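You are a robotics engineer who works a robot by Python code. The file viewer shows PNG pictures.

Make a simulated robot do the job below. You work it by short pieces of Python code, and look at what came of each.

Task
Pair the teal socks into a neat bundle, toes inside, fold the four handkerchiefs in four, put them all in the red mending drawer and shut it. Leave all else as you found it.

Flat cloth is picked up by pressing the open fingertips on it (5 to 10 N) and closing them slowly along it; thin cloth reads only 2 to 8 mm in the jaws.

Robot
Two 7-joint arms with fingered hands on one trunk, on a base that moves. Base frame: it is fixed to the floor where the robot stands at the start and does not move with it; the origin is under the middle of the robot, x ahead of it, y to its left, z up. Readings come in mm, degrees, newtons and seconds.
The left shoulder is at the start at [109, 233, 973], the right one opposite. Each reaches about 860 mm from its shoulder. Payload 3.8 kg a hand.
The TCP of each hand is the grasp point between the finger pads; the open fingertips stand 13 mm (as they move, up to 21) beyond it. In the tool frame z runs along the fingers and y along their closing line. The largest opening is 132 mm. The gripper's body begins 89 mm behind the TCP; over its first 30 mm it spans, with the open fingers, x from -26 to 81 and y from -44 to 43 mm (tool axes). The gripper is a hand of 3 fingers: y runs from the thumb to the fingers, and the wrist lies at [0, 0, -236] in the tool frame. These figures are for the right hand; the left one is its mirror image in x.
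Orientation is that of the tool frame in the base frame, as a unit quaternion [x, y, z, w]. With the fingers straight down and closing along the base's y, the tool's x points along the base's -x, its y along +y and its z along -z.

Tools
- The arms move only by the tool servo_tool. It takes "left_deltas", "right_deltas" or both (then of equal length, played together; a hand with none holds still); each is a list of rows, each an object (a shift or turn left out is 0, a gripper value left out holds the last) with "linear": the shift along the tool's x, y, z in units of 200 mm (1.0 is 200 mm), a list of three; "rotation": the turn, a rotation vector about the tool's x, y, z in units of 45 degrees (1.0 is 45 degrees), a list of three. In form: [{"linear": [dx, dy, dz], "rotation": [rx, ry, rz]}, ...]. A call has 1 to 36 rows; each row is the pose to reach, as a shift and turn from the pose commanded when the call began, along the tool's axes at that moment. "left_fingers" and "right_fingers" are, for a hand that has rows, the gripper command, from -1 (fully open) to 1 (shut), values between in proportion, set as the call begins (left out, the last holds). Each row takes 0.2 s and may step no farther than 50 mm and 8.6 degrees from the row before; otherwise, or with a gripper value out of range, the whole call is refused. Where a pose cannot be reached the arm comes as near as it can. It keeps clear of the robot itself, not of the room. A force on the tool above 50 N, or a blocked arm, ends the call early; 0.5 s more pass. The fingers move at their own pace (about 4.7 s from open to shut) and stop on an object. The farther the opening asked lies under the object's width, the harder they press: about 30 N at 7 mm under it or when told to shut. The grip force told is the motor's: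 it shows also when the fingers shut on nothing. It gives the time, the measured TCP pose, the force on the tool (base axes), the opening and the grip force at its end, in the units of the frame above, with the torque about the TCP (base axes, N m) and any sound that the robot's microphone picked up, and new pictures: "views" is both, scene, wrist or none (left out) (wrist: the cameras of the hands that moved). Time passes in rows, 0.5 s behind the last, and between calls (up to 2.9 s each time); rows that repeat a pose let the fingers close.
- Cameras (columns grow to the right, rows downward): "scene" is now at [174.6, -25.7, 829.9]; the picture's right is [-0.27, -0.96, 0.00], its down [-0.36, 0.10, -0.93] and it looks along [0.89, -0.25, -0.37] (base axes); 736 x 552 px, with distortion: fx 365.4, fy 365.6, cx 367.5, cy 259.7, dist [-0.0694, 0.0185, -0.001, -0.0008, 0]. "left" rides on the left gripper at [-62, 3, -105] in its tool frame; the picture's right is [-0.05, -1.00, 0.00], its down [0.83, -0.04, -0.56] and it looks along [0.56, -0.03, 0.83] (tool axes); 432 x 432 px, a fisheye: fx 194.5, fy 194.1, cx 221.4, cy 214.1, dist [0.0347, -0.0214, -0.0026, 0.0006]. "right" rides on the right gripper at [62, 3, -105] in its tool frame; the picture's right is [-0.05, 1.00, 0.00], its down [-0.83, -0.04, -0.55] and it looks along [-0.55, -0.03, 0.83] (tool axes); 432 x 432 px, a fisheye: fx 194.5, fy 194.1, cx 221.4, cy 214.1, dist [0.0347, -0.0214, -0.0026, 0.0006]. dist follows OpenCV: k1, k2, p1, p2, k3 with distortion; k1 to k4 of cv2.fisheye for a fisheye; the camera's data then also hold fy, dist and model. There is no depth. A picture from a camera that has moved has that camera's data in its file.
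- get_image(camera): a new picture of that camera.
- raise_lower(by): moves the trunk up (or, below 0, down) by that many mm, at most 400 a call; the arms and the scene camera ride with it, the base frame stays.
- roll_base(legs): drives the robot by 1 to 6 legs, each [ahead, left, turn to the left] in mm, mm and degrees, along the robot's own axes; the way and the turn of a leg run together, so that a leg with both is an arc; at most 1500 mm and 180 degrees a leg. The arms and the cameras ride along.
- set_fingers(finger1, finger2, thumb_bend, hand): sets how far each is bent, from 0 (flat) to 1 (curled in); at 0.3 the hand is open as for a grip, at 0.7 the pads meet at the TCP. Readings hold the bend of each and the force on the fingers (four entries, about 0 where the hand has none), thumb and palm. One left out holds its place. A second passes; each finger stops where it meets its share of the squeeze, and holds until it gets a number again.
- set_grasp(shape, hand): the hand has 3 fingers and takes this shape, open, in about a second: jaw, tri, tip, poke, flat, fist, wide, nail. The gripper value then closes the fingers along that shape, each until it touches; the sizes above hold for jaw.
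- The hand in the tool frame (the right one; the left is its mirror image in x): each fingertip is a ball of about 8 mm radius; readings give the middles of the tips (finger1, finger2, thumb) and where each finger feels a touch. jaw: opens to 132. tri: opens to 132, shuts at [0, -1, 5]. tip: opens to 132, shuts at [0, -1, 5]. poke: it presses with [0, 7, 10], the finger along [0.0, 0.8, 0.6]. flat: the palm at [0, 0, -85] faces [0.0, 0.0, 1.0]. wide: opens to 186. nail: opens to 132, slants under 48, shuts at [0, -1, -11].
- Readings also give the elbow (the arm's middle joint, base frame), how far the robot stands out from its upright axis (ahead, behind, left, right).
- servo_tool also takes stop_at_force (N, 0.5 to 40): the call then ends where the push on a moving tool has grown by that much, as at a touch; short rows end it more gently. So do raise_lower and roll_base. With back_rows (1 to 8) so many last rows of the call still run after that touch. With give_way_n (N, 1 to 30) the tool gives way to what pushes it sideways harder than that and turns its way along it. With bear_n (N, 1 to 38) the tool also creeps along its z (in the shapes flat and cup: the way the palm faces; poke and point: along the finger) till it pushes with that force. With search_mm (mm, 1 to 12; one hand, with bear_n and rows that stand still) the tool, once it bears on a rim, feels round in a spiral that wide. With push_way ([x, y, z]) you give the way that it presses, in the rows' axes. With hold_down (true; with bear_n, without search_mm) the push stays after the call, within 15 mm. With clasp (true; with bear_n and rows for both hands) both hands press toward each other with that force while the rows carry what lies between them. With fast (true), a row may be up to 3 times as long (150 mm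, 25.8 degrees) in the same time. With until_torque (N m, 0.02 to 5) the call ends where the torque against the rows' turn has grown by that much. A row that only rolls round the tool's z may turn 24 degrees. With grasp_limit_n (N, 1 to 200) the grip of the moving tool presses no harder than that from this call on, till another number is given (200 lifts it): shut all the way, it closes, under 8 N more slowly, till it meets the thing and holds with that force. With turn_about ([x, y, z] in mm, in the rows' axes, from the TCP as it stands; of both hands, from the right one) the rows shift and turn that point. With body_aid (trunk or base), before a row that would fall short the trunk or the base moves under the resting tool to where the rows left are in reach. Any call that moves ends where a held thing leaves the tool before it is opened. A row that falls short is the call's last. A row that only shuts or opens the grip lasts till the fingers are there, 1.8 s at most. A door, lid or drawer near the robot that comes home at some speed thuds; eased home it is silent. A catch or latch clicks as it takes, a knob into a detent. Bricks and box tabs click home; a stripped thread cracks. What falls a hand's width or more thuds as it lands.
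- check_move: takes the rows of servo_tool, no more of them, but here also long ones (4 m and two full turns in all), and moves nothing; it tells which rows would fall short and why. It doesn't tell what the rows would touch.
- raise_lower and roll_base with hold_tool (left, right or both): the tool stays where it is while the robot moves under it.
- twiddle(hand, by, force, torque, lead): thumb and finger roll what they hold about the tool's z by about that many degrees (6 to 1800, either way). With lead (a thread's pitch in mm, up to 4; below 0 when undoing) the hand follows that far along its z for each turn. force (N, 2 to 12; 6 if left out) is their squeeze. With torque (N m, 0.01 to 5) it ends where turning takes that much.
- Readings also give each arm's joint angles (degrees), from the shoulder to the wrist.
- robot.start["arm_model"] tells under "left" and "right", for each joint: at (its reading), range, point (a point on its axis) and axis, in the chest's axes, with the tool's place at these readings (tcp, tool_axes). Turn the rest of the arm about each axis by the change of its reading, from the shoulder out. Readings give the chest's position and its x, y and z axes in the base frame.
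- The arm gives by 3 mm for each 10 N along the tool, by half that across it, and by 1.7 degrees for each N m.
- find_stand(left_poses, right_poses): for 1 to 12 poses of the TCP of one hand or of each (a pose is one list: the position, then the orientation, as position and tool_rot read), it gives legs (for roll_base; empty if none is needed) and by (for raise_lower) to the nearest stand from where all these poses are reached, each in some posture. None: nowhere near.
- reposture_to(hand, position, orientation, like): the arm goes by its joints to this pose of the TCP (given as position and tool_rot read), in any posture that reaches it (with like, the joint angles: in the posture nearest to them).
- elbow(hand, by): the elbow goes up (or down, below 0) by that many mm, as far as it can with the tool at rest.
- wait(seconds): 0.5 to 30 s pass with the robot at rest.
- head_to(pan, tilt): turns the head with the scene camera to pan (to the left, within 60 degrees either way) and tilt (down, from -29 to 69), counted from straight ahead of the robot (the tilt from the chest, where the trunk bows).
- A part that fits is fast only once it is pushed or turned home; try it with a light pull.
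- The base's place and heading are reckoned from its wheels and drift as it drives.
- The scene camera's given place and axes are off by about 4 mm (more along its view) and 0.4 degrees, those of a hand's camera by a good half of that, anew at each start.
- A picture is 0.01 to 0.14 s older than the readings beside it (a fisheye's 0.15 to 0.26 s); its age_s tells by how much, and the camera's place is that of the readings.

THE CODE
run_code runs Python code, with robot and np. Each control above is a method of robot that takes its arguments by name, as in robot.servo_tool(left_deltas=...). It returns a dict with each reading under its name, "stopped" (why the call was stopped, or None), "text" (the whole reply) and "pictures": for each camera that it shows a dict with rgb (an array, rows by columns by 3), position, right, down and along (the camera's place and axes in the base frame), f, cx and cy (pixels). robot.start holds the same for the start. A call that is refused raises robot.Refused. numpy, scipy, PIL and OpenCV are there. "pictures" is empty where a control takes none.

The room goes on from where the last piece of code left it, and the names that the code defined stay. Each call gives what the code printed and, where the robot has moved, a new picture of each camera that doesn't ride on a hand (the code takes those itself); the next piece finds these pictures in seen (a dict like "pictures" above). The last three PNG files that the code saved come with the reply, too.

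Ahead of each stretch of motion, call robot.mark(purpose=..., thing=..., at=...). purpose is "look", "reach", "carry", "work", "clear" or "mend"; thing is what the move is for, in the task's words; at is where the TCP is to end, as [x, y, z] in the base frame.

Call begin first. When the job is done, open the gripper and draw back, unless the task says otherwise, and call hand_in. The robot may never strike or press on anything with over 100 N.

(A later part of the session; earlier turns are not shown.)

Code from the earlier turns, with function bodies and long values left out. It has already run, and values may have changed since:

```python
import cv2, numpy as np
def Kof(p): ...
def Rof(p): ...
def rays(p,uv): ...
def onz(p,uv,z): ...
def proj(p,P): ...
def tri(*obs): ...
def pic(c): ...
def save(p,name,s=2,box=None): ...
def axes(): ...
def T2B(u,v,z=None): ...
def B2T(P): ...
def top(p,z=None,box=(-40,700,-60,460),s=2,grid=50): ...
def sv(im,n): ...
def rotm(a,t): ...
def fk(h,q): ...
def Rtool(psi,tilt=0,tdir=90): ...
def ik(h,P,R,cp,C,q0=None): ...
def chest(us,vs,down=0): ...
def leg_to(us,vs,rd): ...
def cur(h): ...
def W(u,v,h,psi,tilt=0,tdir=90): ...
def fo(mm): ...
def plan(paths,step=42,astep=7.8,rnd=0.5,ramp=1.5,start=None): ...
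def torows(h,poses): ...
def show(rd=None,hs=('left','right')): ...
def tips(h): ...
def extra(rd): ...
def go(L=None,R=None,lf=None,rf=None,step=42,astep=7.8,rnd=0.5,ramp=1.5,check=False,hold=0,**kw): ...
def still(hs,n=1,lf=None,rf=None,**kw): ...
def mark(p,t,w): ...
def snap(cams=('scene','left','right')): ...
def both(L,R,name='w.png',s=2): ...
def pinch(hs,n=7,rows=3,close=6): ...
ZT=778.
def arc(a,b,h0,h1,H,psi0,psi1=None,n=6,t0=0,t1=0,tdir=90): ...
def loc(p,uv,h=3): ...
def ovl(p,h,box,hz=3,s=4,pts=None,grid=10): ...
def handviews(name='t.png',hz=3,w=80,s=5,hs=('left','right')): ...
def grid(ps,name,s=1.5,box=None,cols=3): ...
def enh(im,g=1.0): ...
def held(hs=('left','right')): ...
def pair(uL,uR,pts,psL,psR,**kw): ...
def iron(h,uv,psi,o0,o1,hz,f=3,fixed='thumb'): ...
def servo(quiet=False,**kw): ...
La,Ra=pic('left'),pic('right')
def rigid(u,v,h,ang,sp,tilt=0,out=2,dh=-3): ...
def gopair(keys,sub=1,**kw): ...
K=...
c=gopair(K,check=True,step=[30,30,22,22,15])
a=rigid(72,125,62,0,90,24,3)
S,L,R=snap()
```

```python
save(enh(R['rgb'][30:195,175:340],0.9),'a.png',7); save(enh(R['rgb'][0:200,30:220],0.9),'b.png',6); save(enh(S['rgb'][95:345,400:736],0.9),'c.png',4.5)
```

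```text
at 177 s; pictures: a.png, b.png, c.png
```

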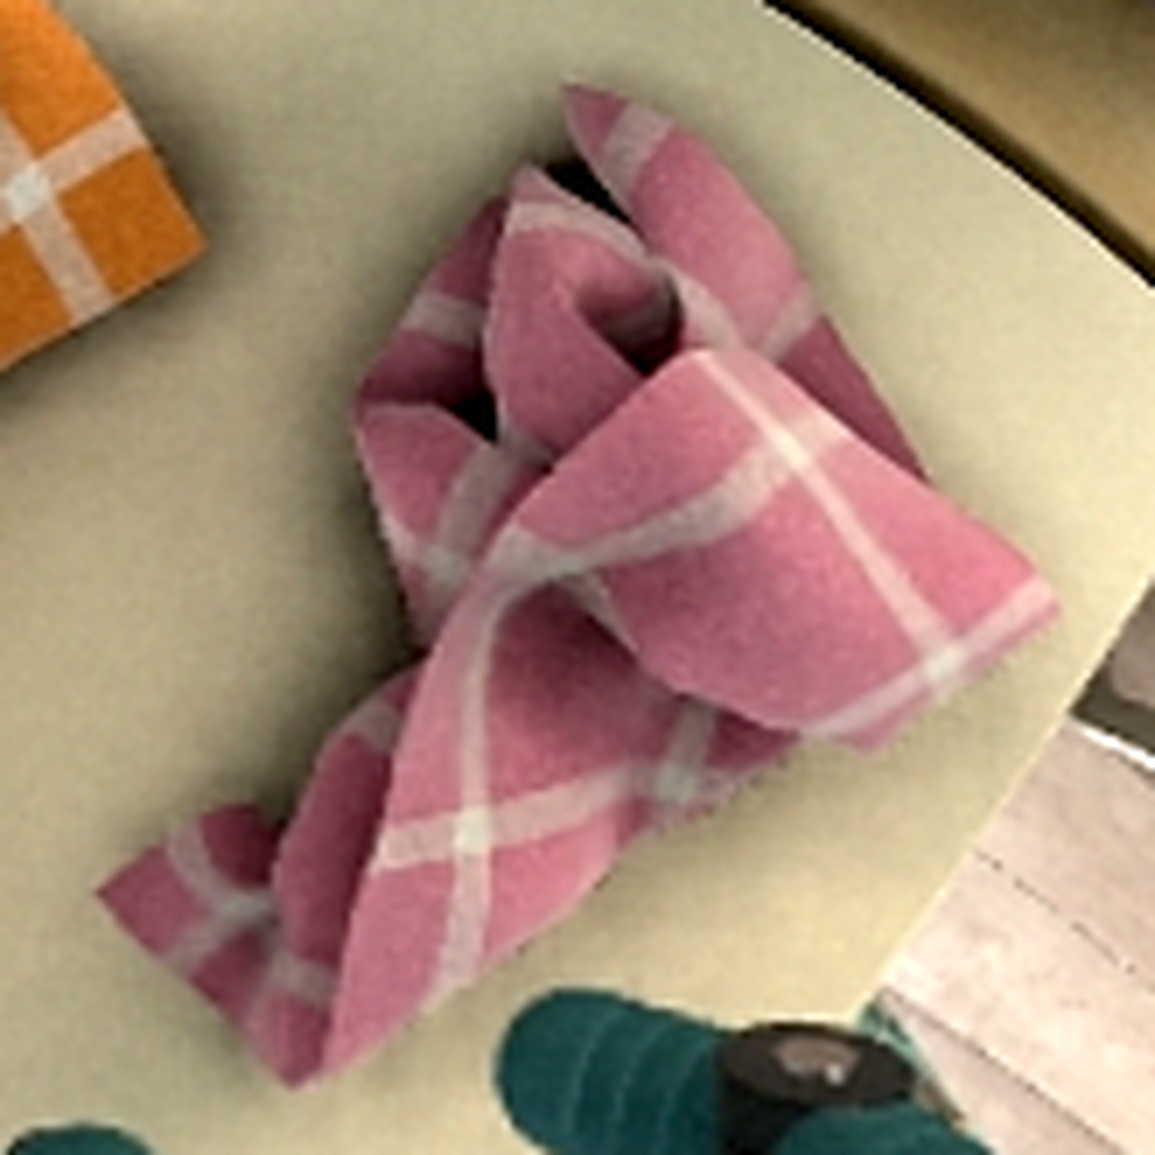

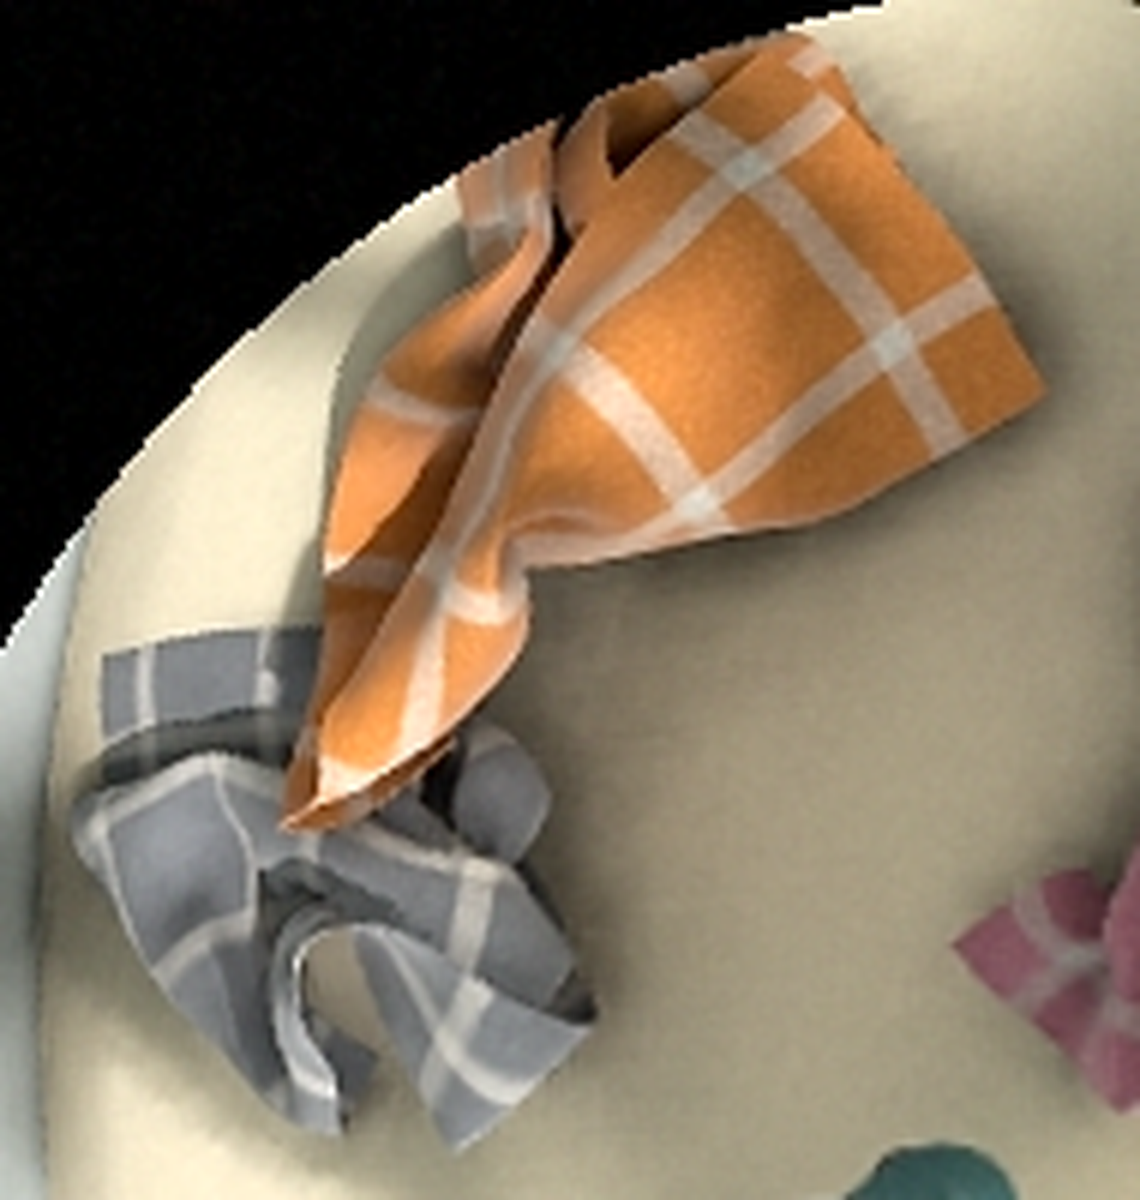

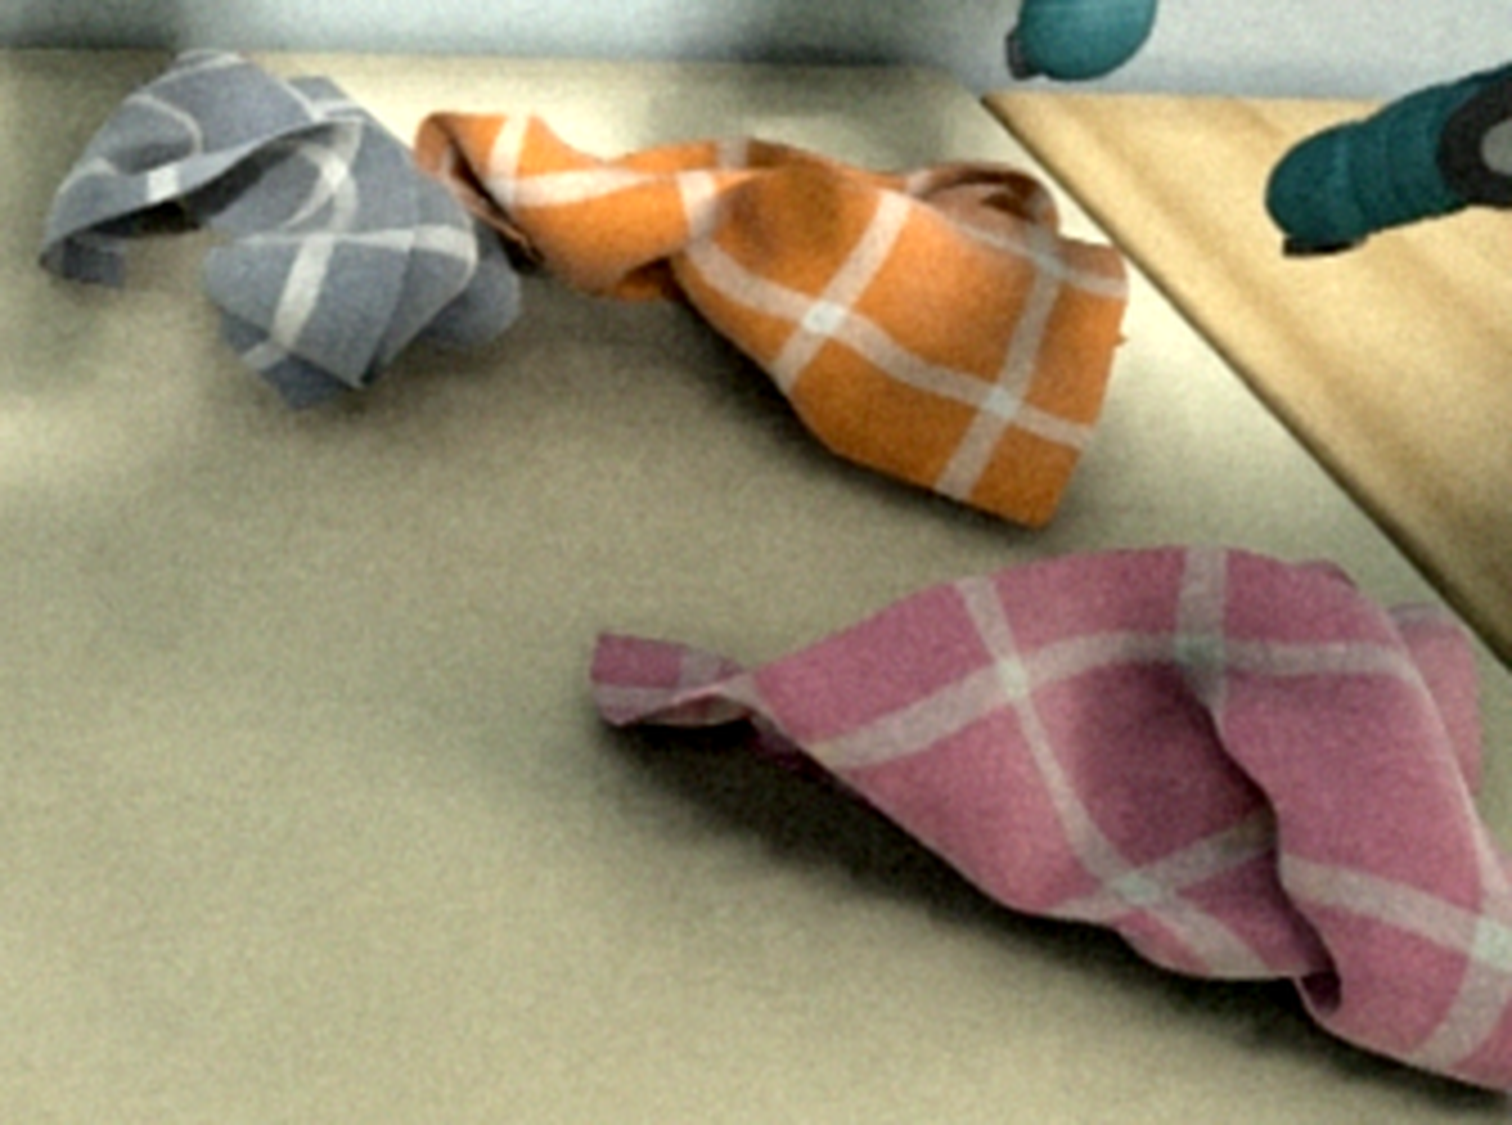

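```python
def T3(*obs):
    X,e=tri(*obs); X=B2T(X); X[2]-=ZT; return X,e
print('P',T3((S,(533.3,236.1)),(R,(188.6,157.1))))
print('P',T3((S,(533.3,236.1)),(R,(188.6,157.1)),(L,(234,247.5))))
# stripe crossing near P and the fold tip
print('tip',T3((S,(400+615/4.5,95+722/4.5)),(R,(175+300/7,30+1085/7))))
bx=(380,680,-20,240)
sv(np.concatenate([ovl(R,None,bx,hz=10,s=3.2),ovl(S,None,bx,hz=10,s=3.2)],1),'t.png')
save(enh(L['rgb'][235:315,165:250],0.9),'a.png',10)
```

```text
P (array([434.6, 145.2,  -1.4]), [1.3, 1.3])
P (array([434.2, 145.3,  -2.5]), [1.6, 1.4, 1.0])
tip (array([419.5,  96.7,  18.7]), [5.6, 5.6])
at 177 s; pictures: t.png, a.png
```

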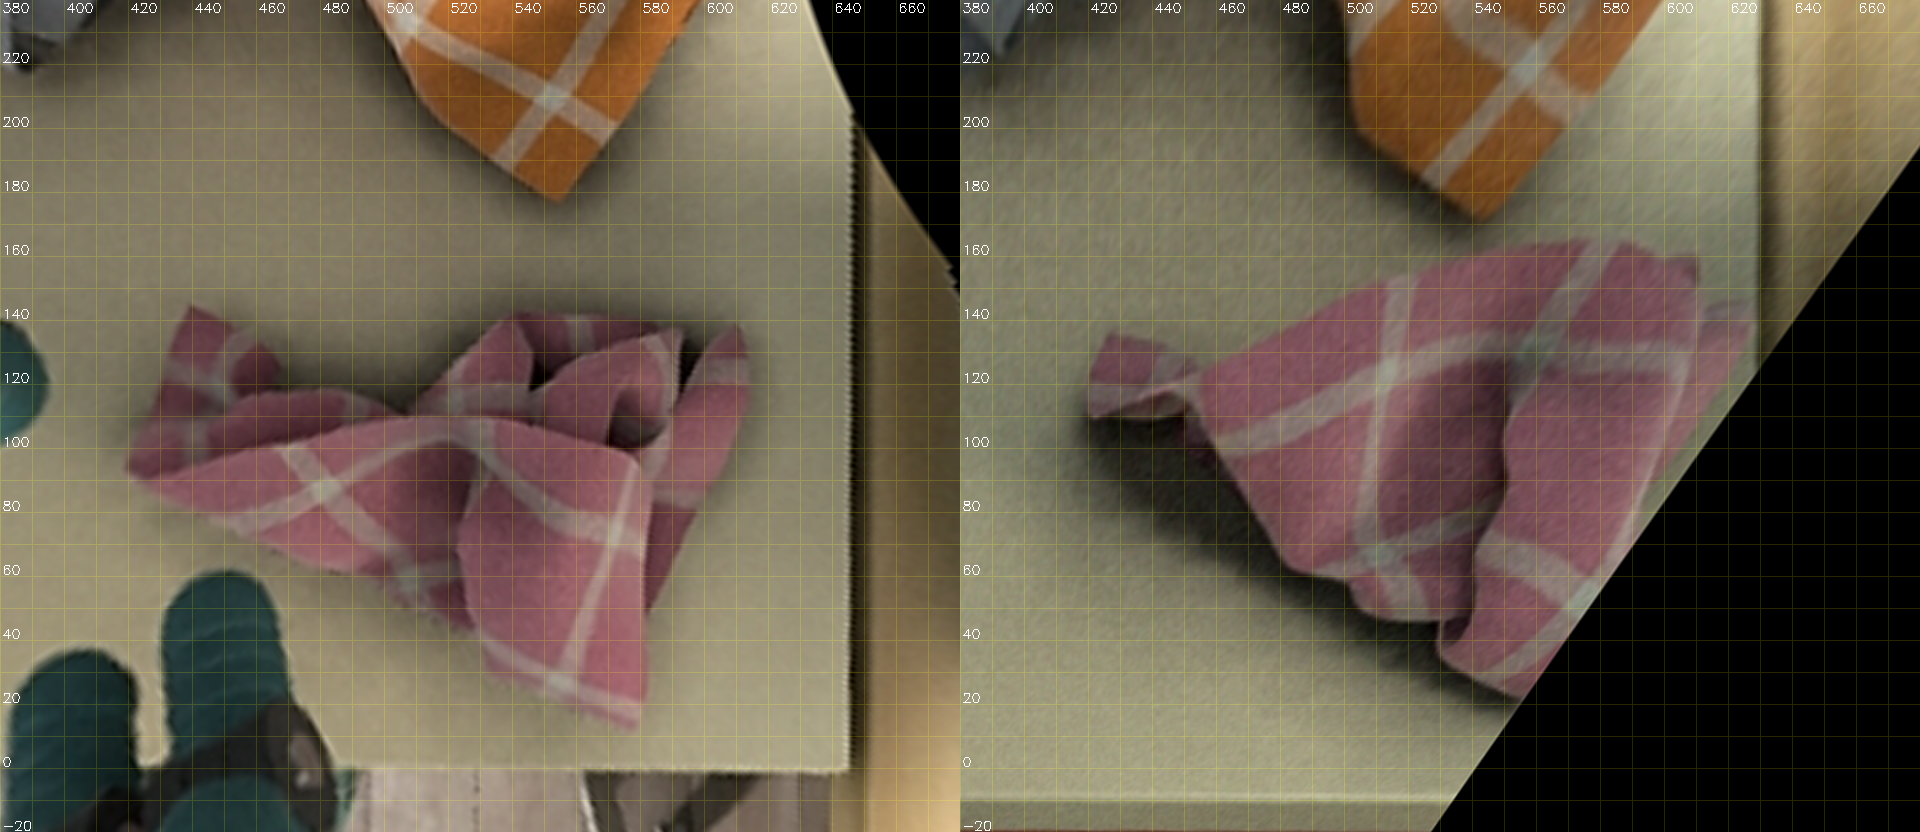

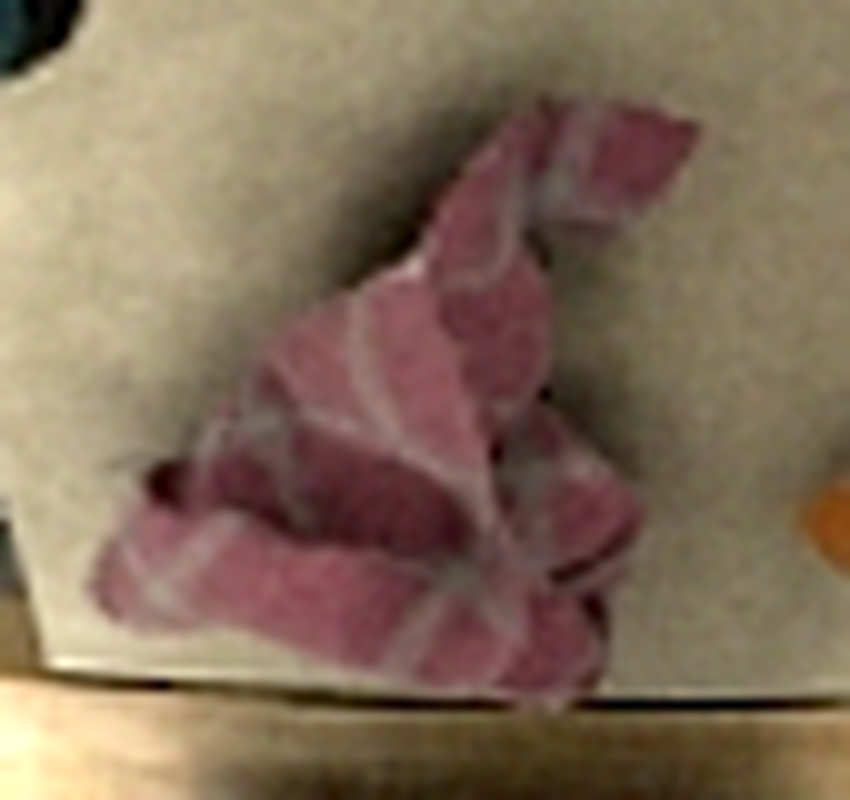

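```python
wl=W(437,119,55,283); wr=W(610,60,200,290)
Lp=[W(380,120,115,280),wl]; Rp=[W(580,75,185,292),wr]
c=go(L=Lp,R=Rp,check=True)
if 'every row' in c['text']:
    mark('reach','corner of the pink handkerchief',wl)
    go(L=Lp,R=Rp,step=35)
    S,L,R=snap(); both(L,R,'x.png'); handviews(hz=2,w=70,s=6,hs=('left',))
```

```text
7 rows: every row is in reach
left fingertips at the last pose, as now bent (base frame): [[632.0, -268.0, 828.0], [644.0, -289.0, 829.0], [678.0, -256.0, 830.0]]
right fingertips at the last pose, as now bent (base frame): [[635.0, -473.0, 973.0], [622.0, -453.0, 973.0], [666.0, -436.0, 974.0]]
l uvh [436.5 120.2  55.6] psi 283 tilt 0 open 28.4 grip 0.1 F [0.5, 0.2, 0.2] q [88, -2, -72, 56, -107, 86, 88]
r uvh [609.6  60.3 200.6] psi 290 tilt 0 open 28.1 grip 0.1 F [0.0, 0.4, 0.2] q [79, 95, -68, 123, -81, 82, 26]
  t 179.6 stopped None chest z 1177.3
at 180 s; pictures: scene, x.png, t.png
```

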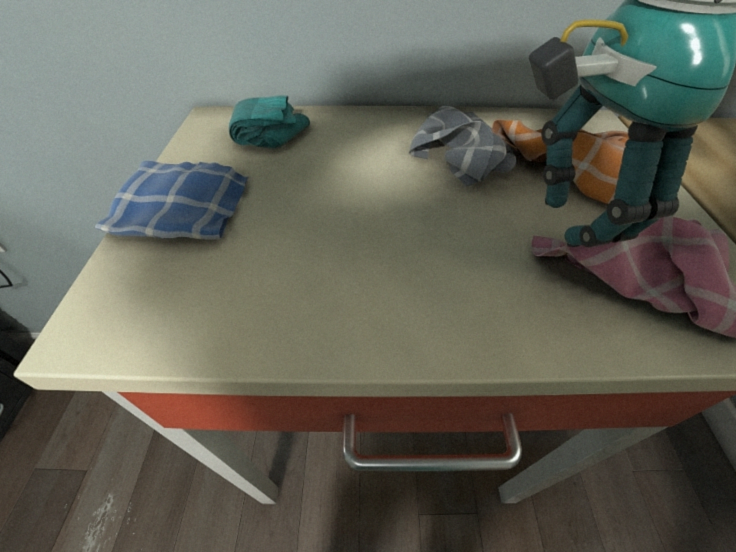

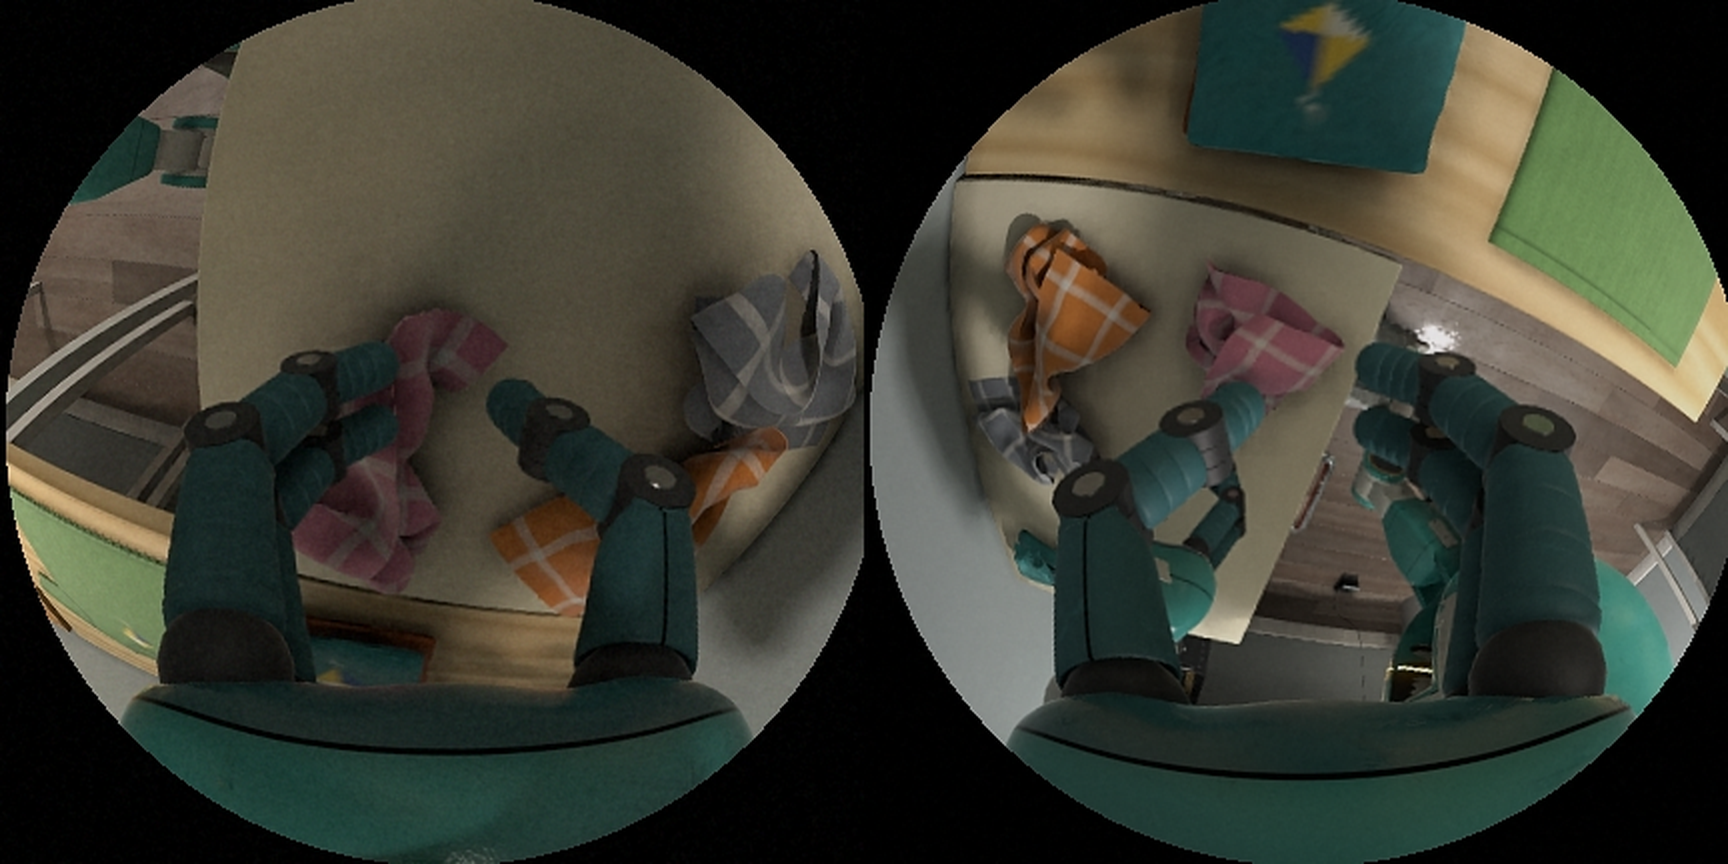

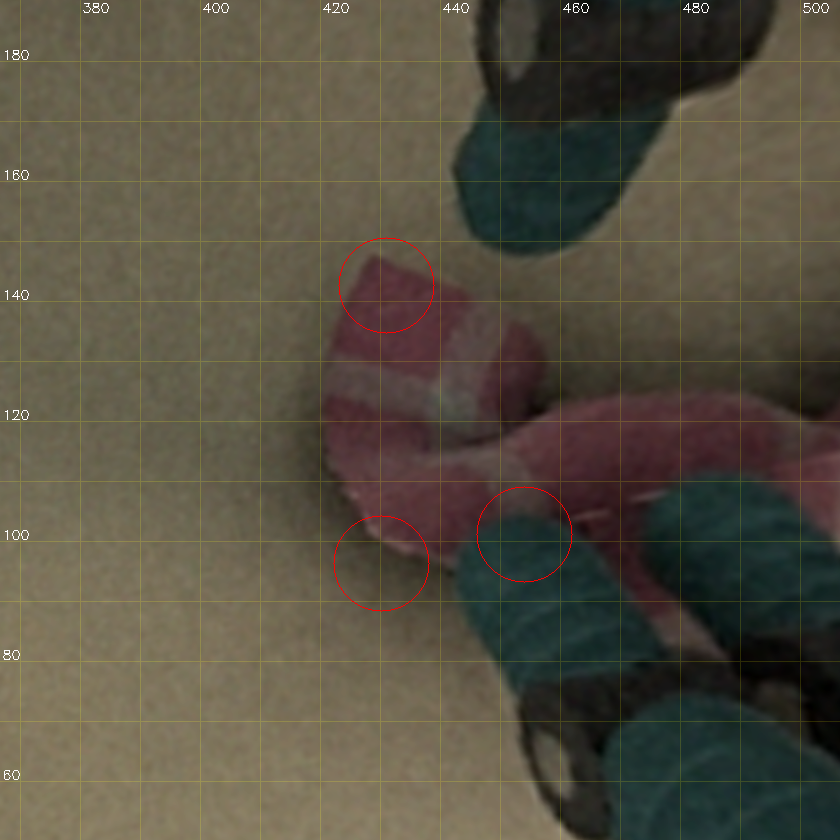

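```python
def pinch(hs,f=8,rows=4):
    still(hs,rows,bear_n=f,quiet=True)
    a=[pic(h) for h in hs]
    still(hs,2,bear_n=f,**{('lf' if h=='left' else 'rf'):0 for h in hs})
    return a+[pic(h) for h in hs]
go(L=[W(438,121,19,285)],step=15,quiet=True)
ps=pinch(['left'])
wl=W(330,190,300,280)
mark('work','shake out the pink handkerchief',wl)
go(L=[W(436,123,55,285),W(410,140,160,283),wl],step=[18,30,35]); held(['left'])
S,L,R=snap(); grid(ps+[L],'w.png',3,(110,90,330,300)); save(R,'r.png',2)
```

```text
l uvh [438.8 121.1  13.2] psi 285 tilt 0 open 0.0 grip 30.3 F [0.8, 0.0, 6.3] q [85, -5, -74, 51, -108, 81, 87]
  t 184.4 stopped None chest z 1177.3
l uvh [330.6 188.7 298. ] psi 280 tilt 0 open 0.0 grip 30.2 F [0.1, 0.0, -0.1] q [108, 20, -64, 64, -86, 102, 78]
  t 187.5 stopped None chest z 1177.2
at 188 s; pictures: scene, w.png, r.png
```

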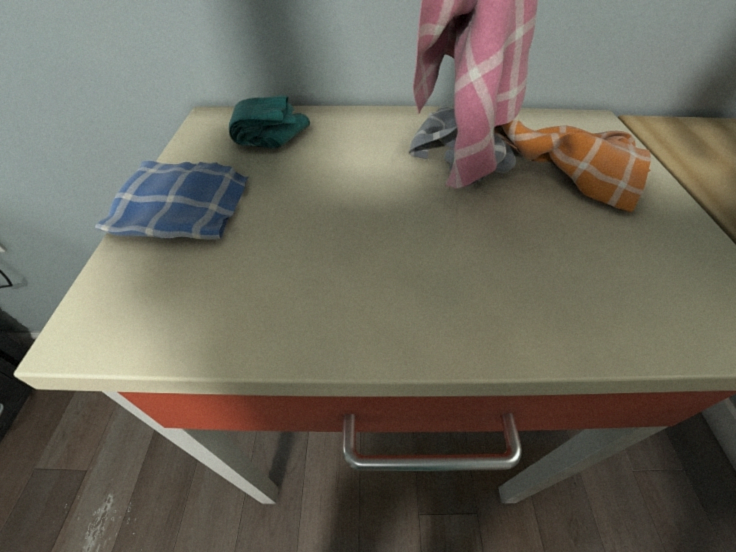

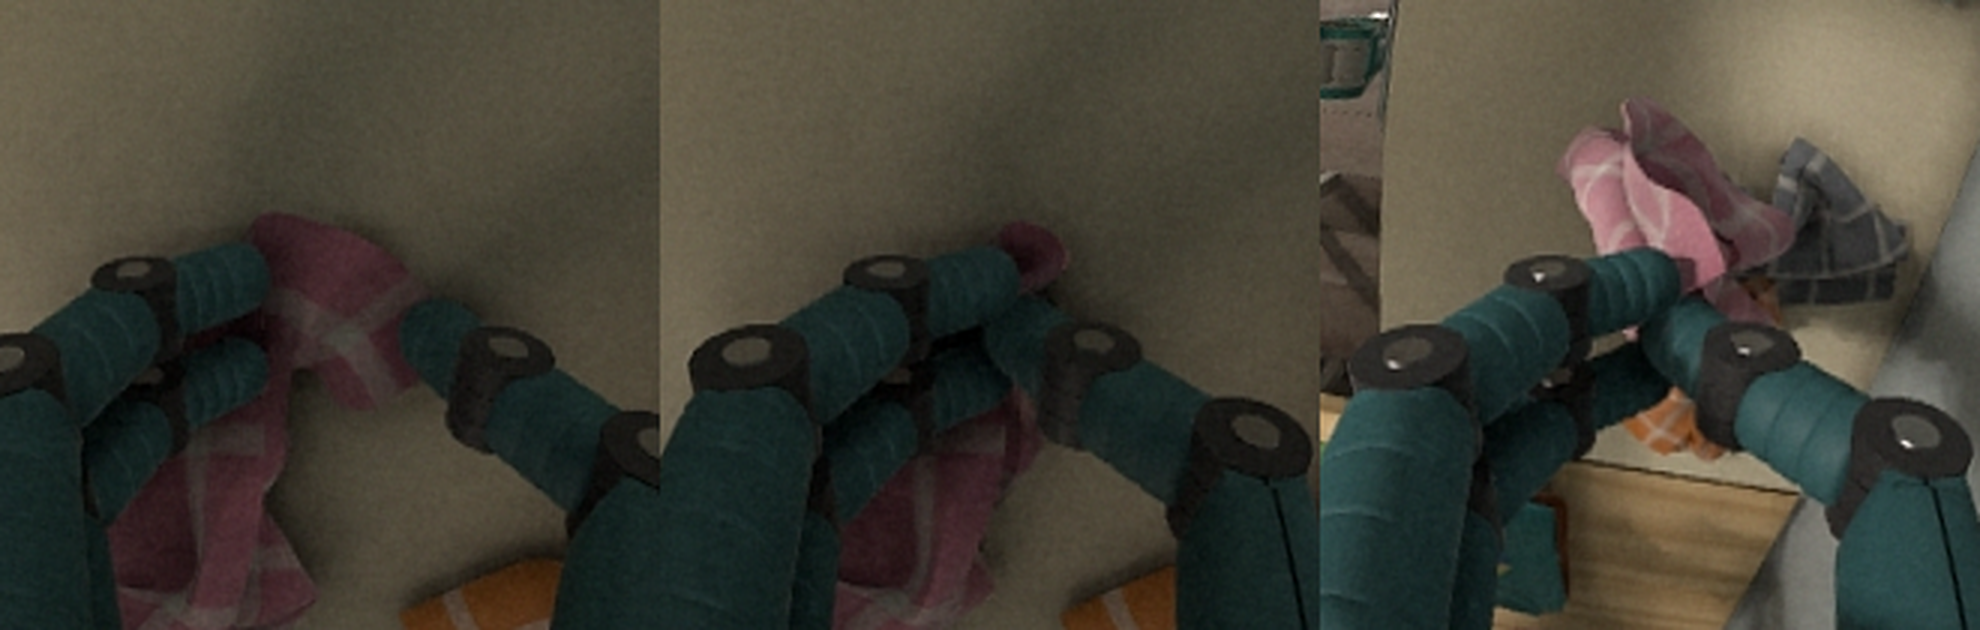

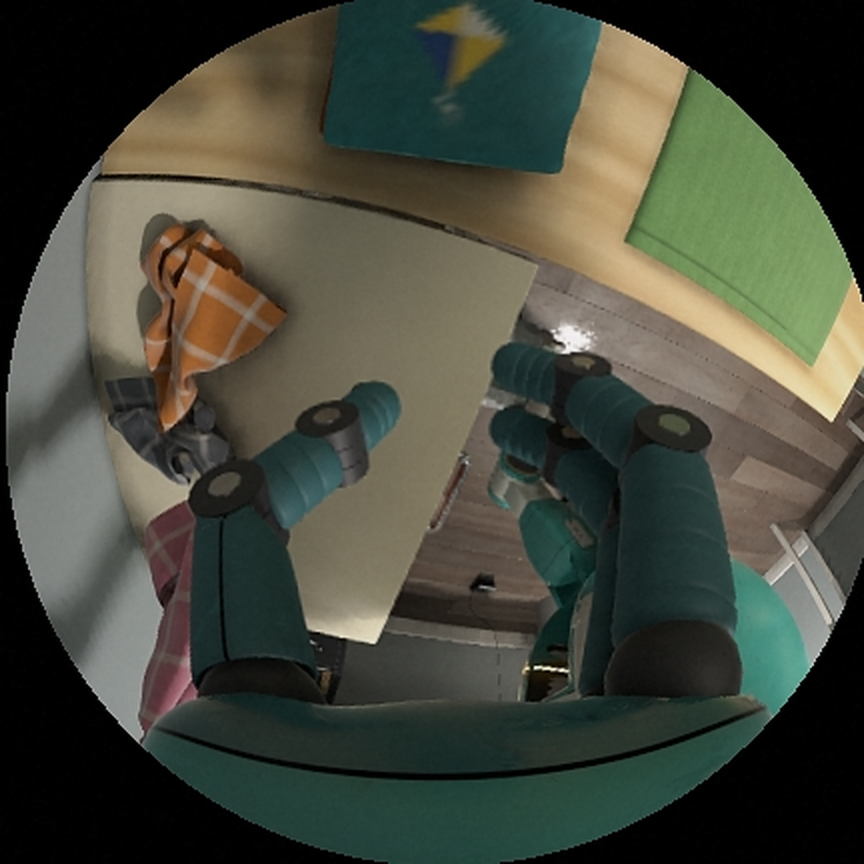

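```python
print('side',T3((S,(419,112)),(L,(212.7,123.3))))
print('bottom',T3((S,(452,187)),(L,(190,145))))
save(enh(S['rgb'][0:200,390:570],0.9),'a.png',5); save(enh(L['rgb'][105:225,170:300],0.9),'b.png',8); save(enh(R['rgb'][235:380,50:130],0.9),'c.png',7)
```

```text
side (array([308.2, 172.4, 113.6]), [1.2, 1.2])
bottom (array([349.6, 142.4,  63.1]), [9.6, 9.6])
at 188 s; pictures: a.png, b.png, c.png
```

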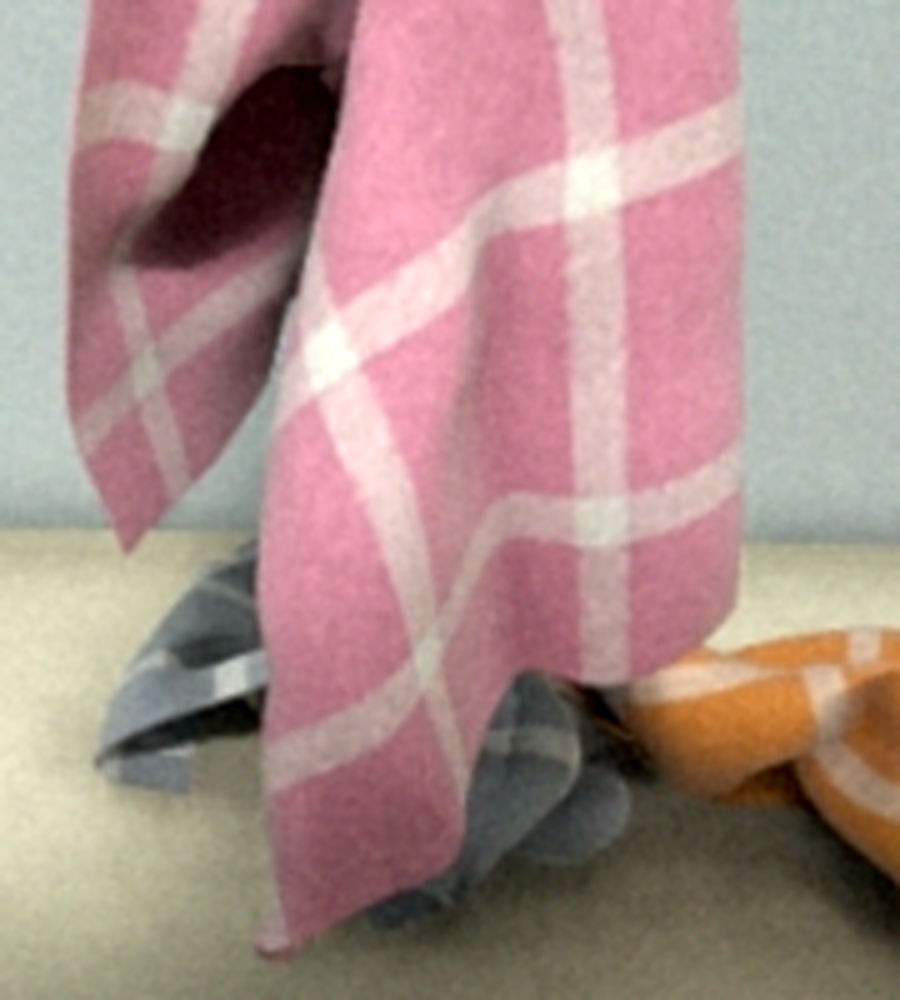

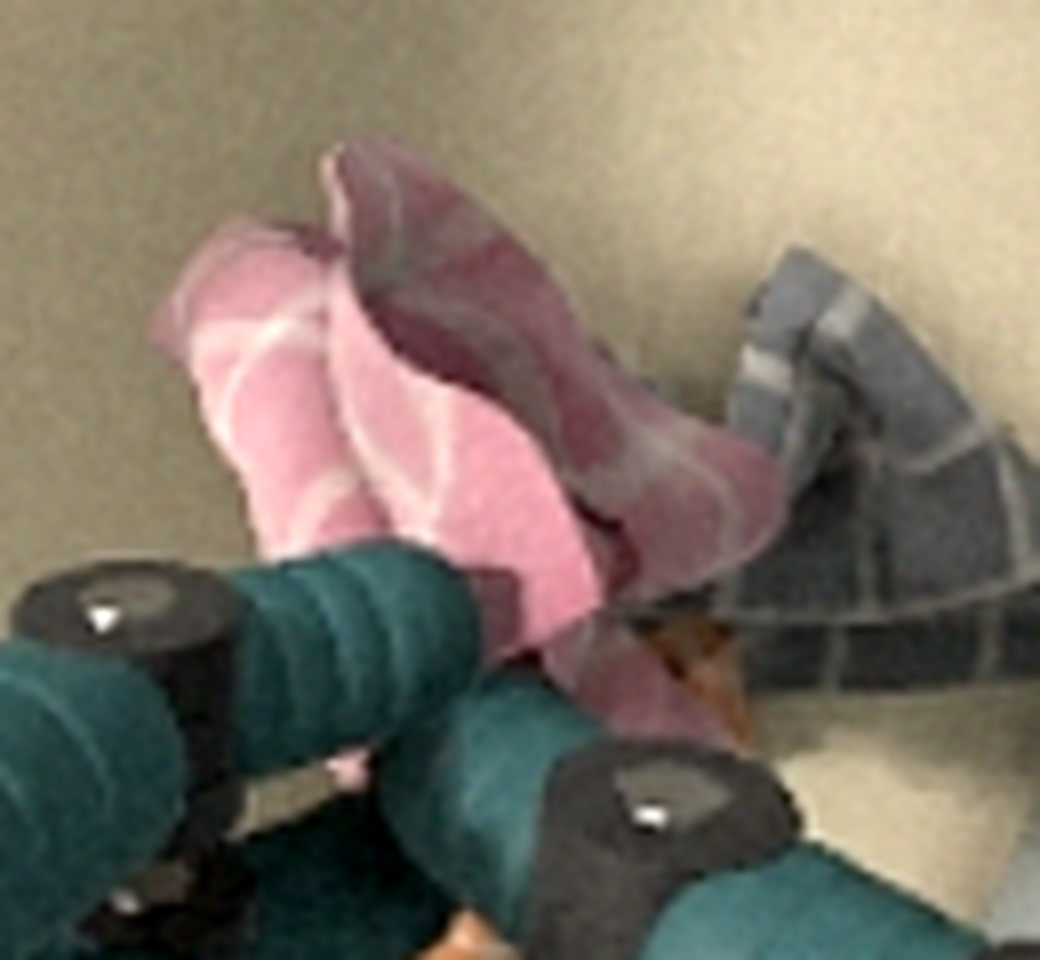

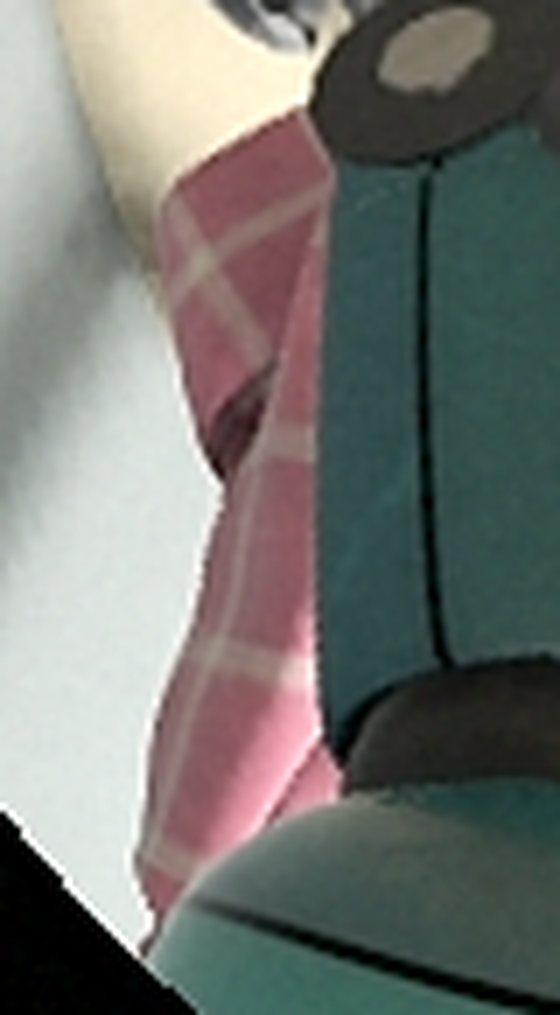

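```python
d=rays(S,(537,122))[0]
for t in range(290,400,15):
    X=S['position']+d*t; print(B2T(X)-[0,0,ZT], round(np.linalg.norm(X-cur('left')[0])), proj(R,X)[0], proj(L,X)[0])
wl=W(265,160,325,280); wr=W(400,150,135,270,70,180)
c=go(L=[W(300,175,315,280),wl],R=[W(500,105,175,280,35,180),wr],check=True)
```

```text
[385.  123.3 131.4] 187 [143.9 287. ] [169.5 169.6]
[391.1 135.5 125.2] 191 [137.8 280.1] [177.5 173.2]
[397.2 147.7 118.9] 195 [131.9 273.1] [185.3 176.6]
[403.3 160.  112.7] 201 [126.1 266. ] [192.6 180. ]
[409.4 172.2 106.5] 208 [120.4 258.9] [199.6 183.2]
[415.5 184.4 100.3] 215 [114.9 251.9] [206.2 186.2]
[421.6 196.6  94.1] 223 [109.7 244.8] [212.5 189.1]
[427.8 208.8  87.9] 232 [104.6 237.8] [218.5 191.9]
11 rows: every row is in reach
left fingertips at the last pose, as now bent (base frame): [[642.0, -82.0, 1099.0], [653.0, -103.0, 1098.0], [655.0, -89.0, 1100.0]]
right fingertips at the last pose, as now bent (base frame): [[654.0, -229.0, 901.0], [653.0, -221.0, 923.0], [697.0, -214.0, 912.0]]
at 190 s; pictures: scene
```

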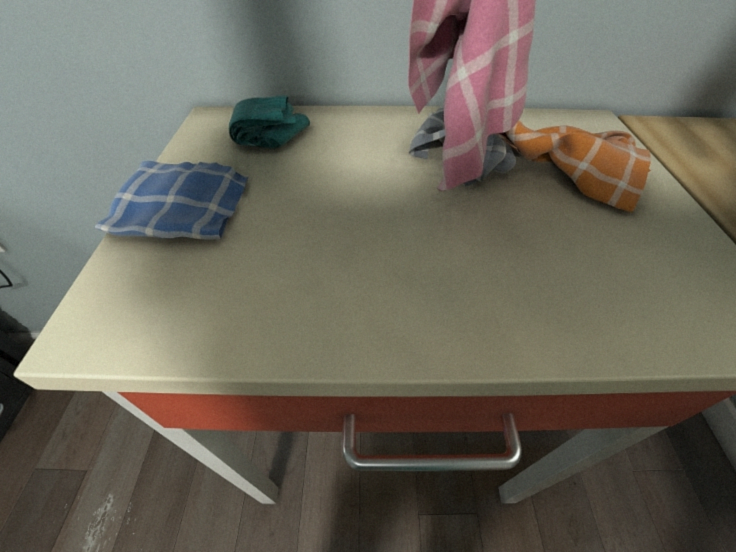

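```python
mark('reach','hanging corner of the pink handkerchief',wr)
go(L=[W(300,175,315,280),wl],R=[W(500,105,175,280,35,180),wr],rf=34,step=35,hold=3); held(['left'])
S,L,R=snap(); both(L,R,'x.png')
```

```text
l uvh [264.6 160.6 324.3] psi 280 tilt 0 open 0.0 grip 30.0 F [0.1, 0.4, -0.7] q [110, 36, -69, 82, -76, 100, 82]
r uvh [399.6 150.  135.6] psi 270 tilt 70 open 33.1 grip 0.0 F [0.0, 1.6, 0.5] q [51, 66, -59, 91, -28, 52, -6]
  t 192.6 stopped None chest z 1177.3
at 193 s; pictures: scene, x.png
```

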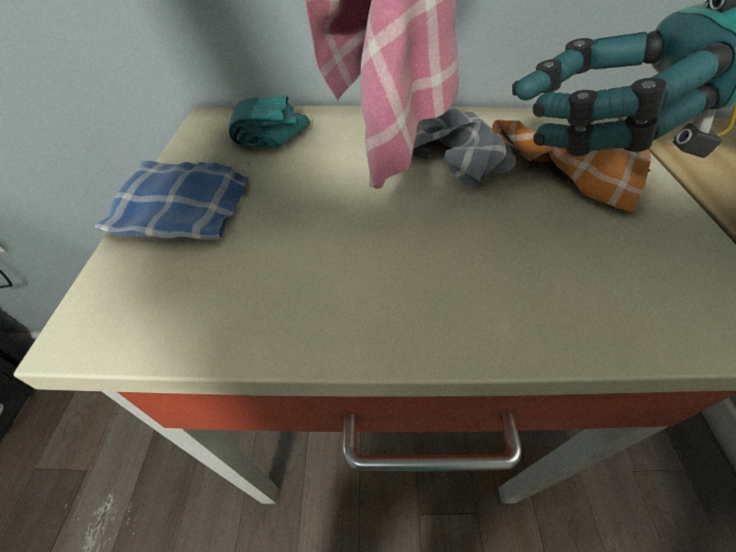

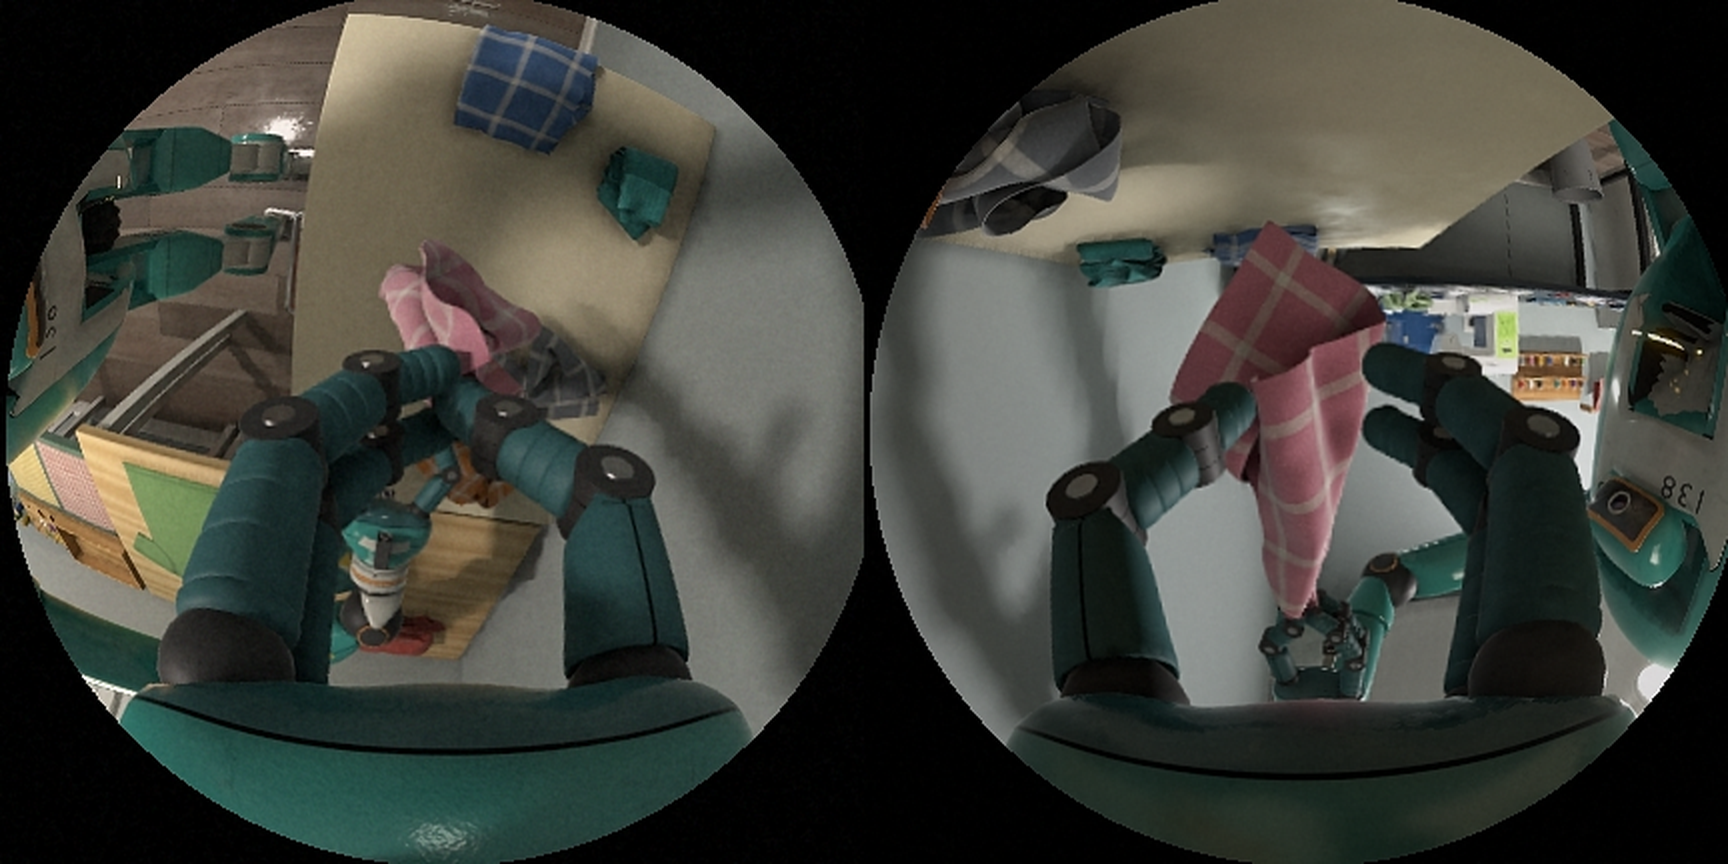

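```python
S,L,R=snap()
def gridpic(p,box,s,name=None,step=10,g=0.9):
    im=enh(p['rgb'][box[1]:box[3],box[0]:box[2]],g); im=cv2.resize(im,None,fx=s,fy=s,interpolation=cv2.INTER_CUBIC)
    for x in range((box[0]//step+1)*step,box[2],step):
        X=int((x-box[0]+0.5)*s); cv2.line(im,(X,0),(X,8),(255,255,0),1)
        if x%(2*step)==0: cv2.putText(im,str(x),(X-12,22),0,0.45,(255,255,0),1)
    for y in range((box[1]//step+1)*step,box[3],step):
        Y=int((y-box[1]+0.5)*s); cv2.line(im,(0,Y),(8,Y),(255,255,0),1)
        if y%(2*step)==0: cv2.putText(im,str(y),(10,Y+4),0,0.45,(255,255,0),1)
    if name: sv(im,name)
    return im
sv(np.concatenate([gridpic(S,(290,0,490,200),5),gridpic(R,(130,100,290,300),5)],1),'a.png')
```

```text
at 194 s; pictures: a.png
```

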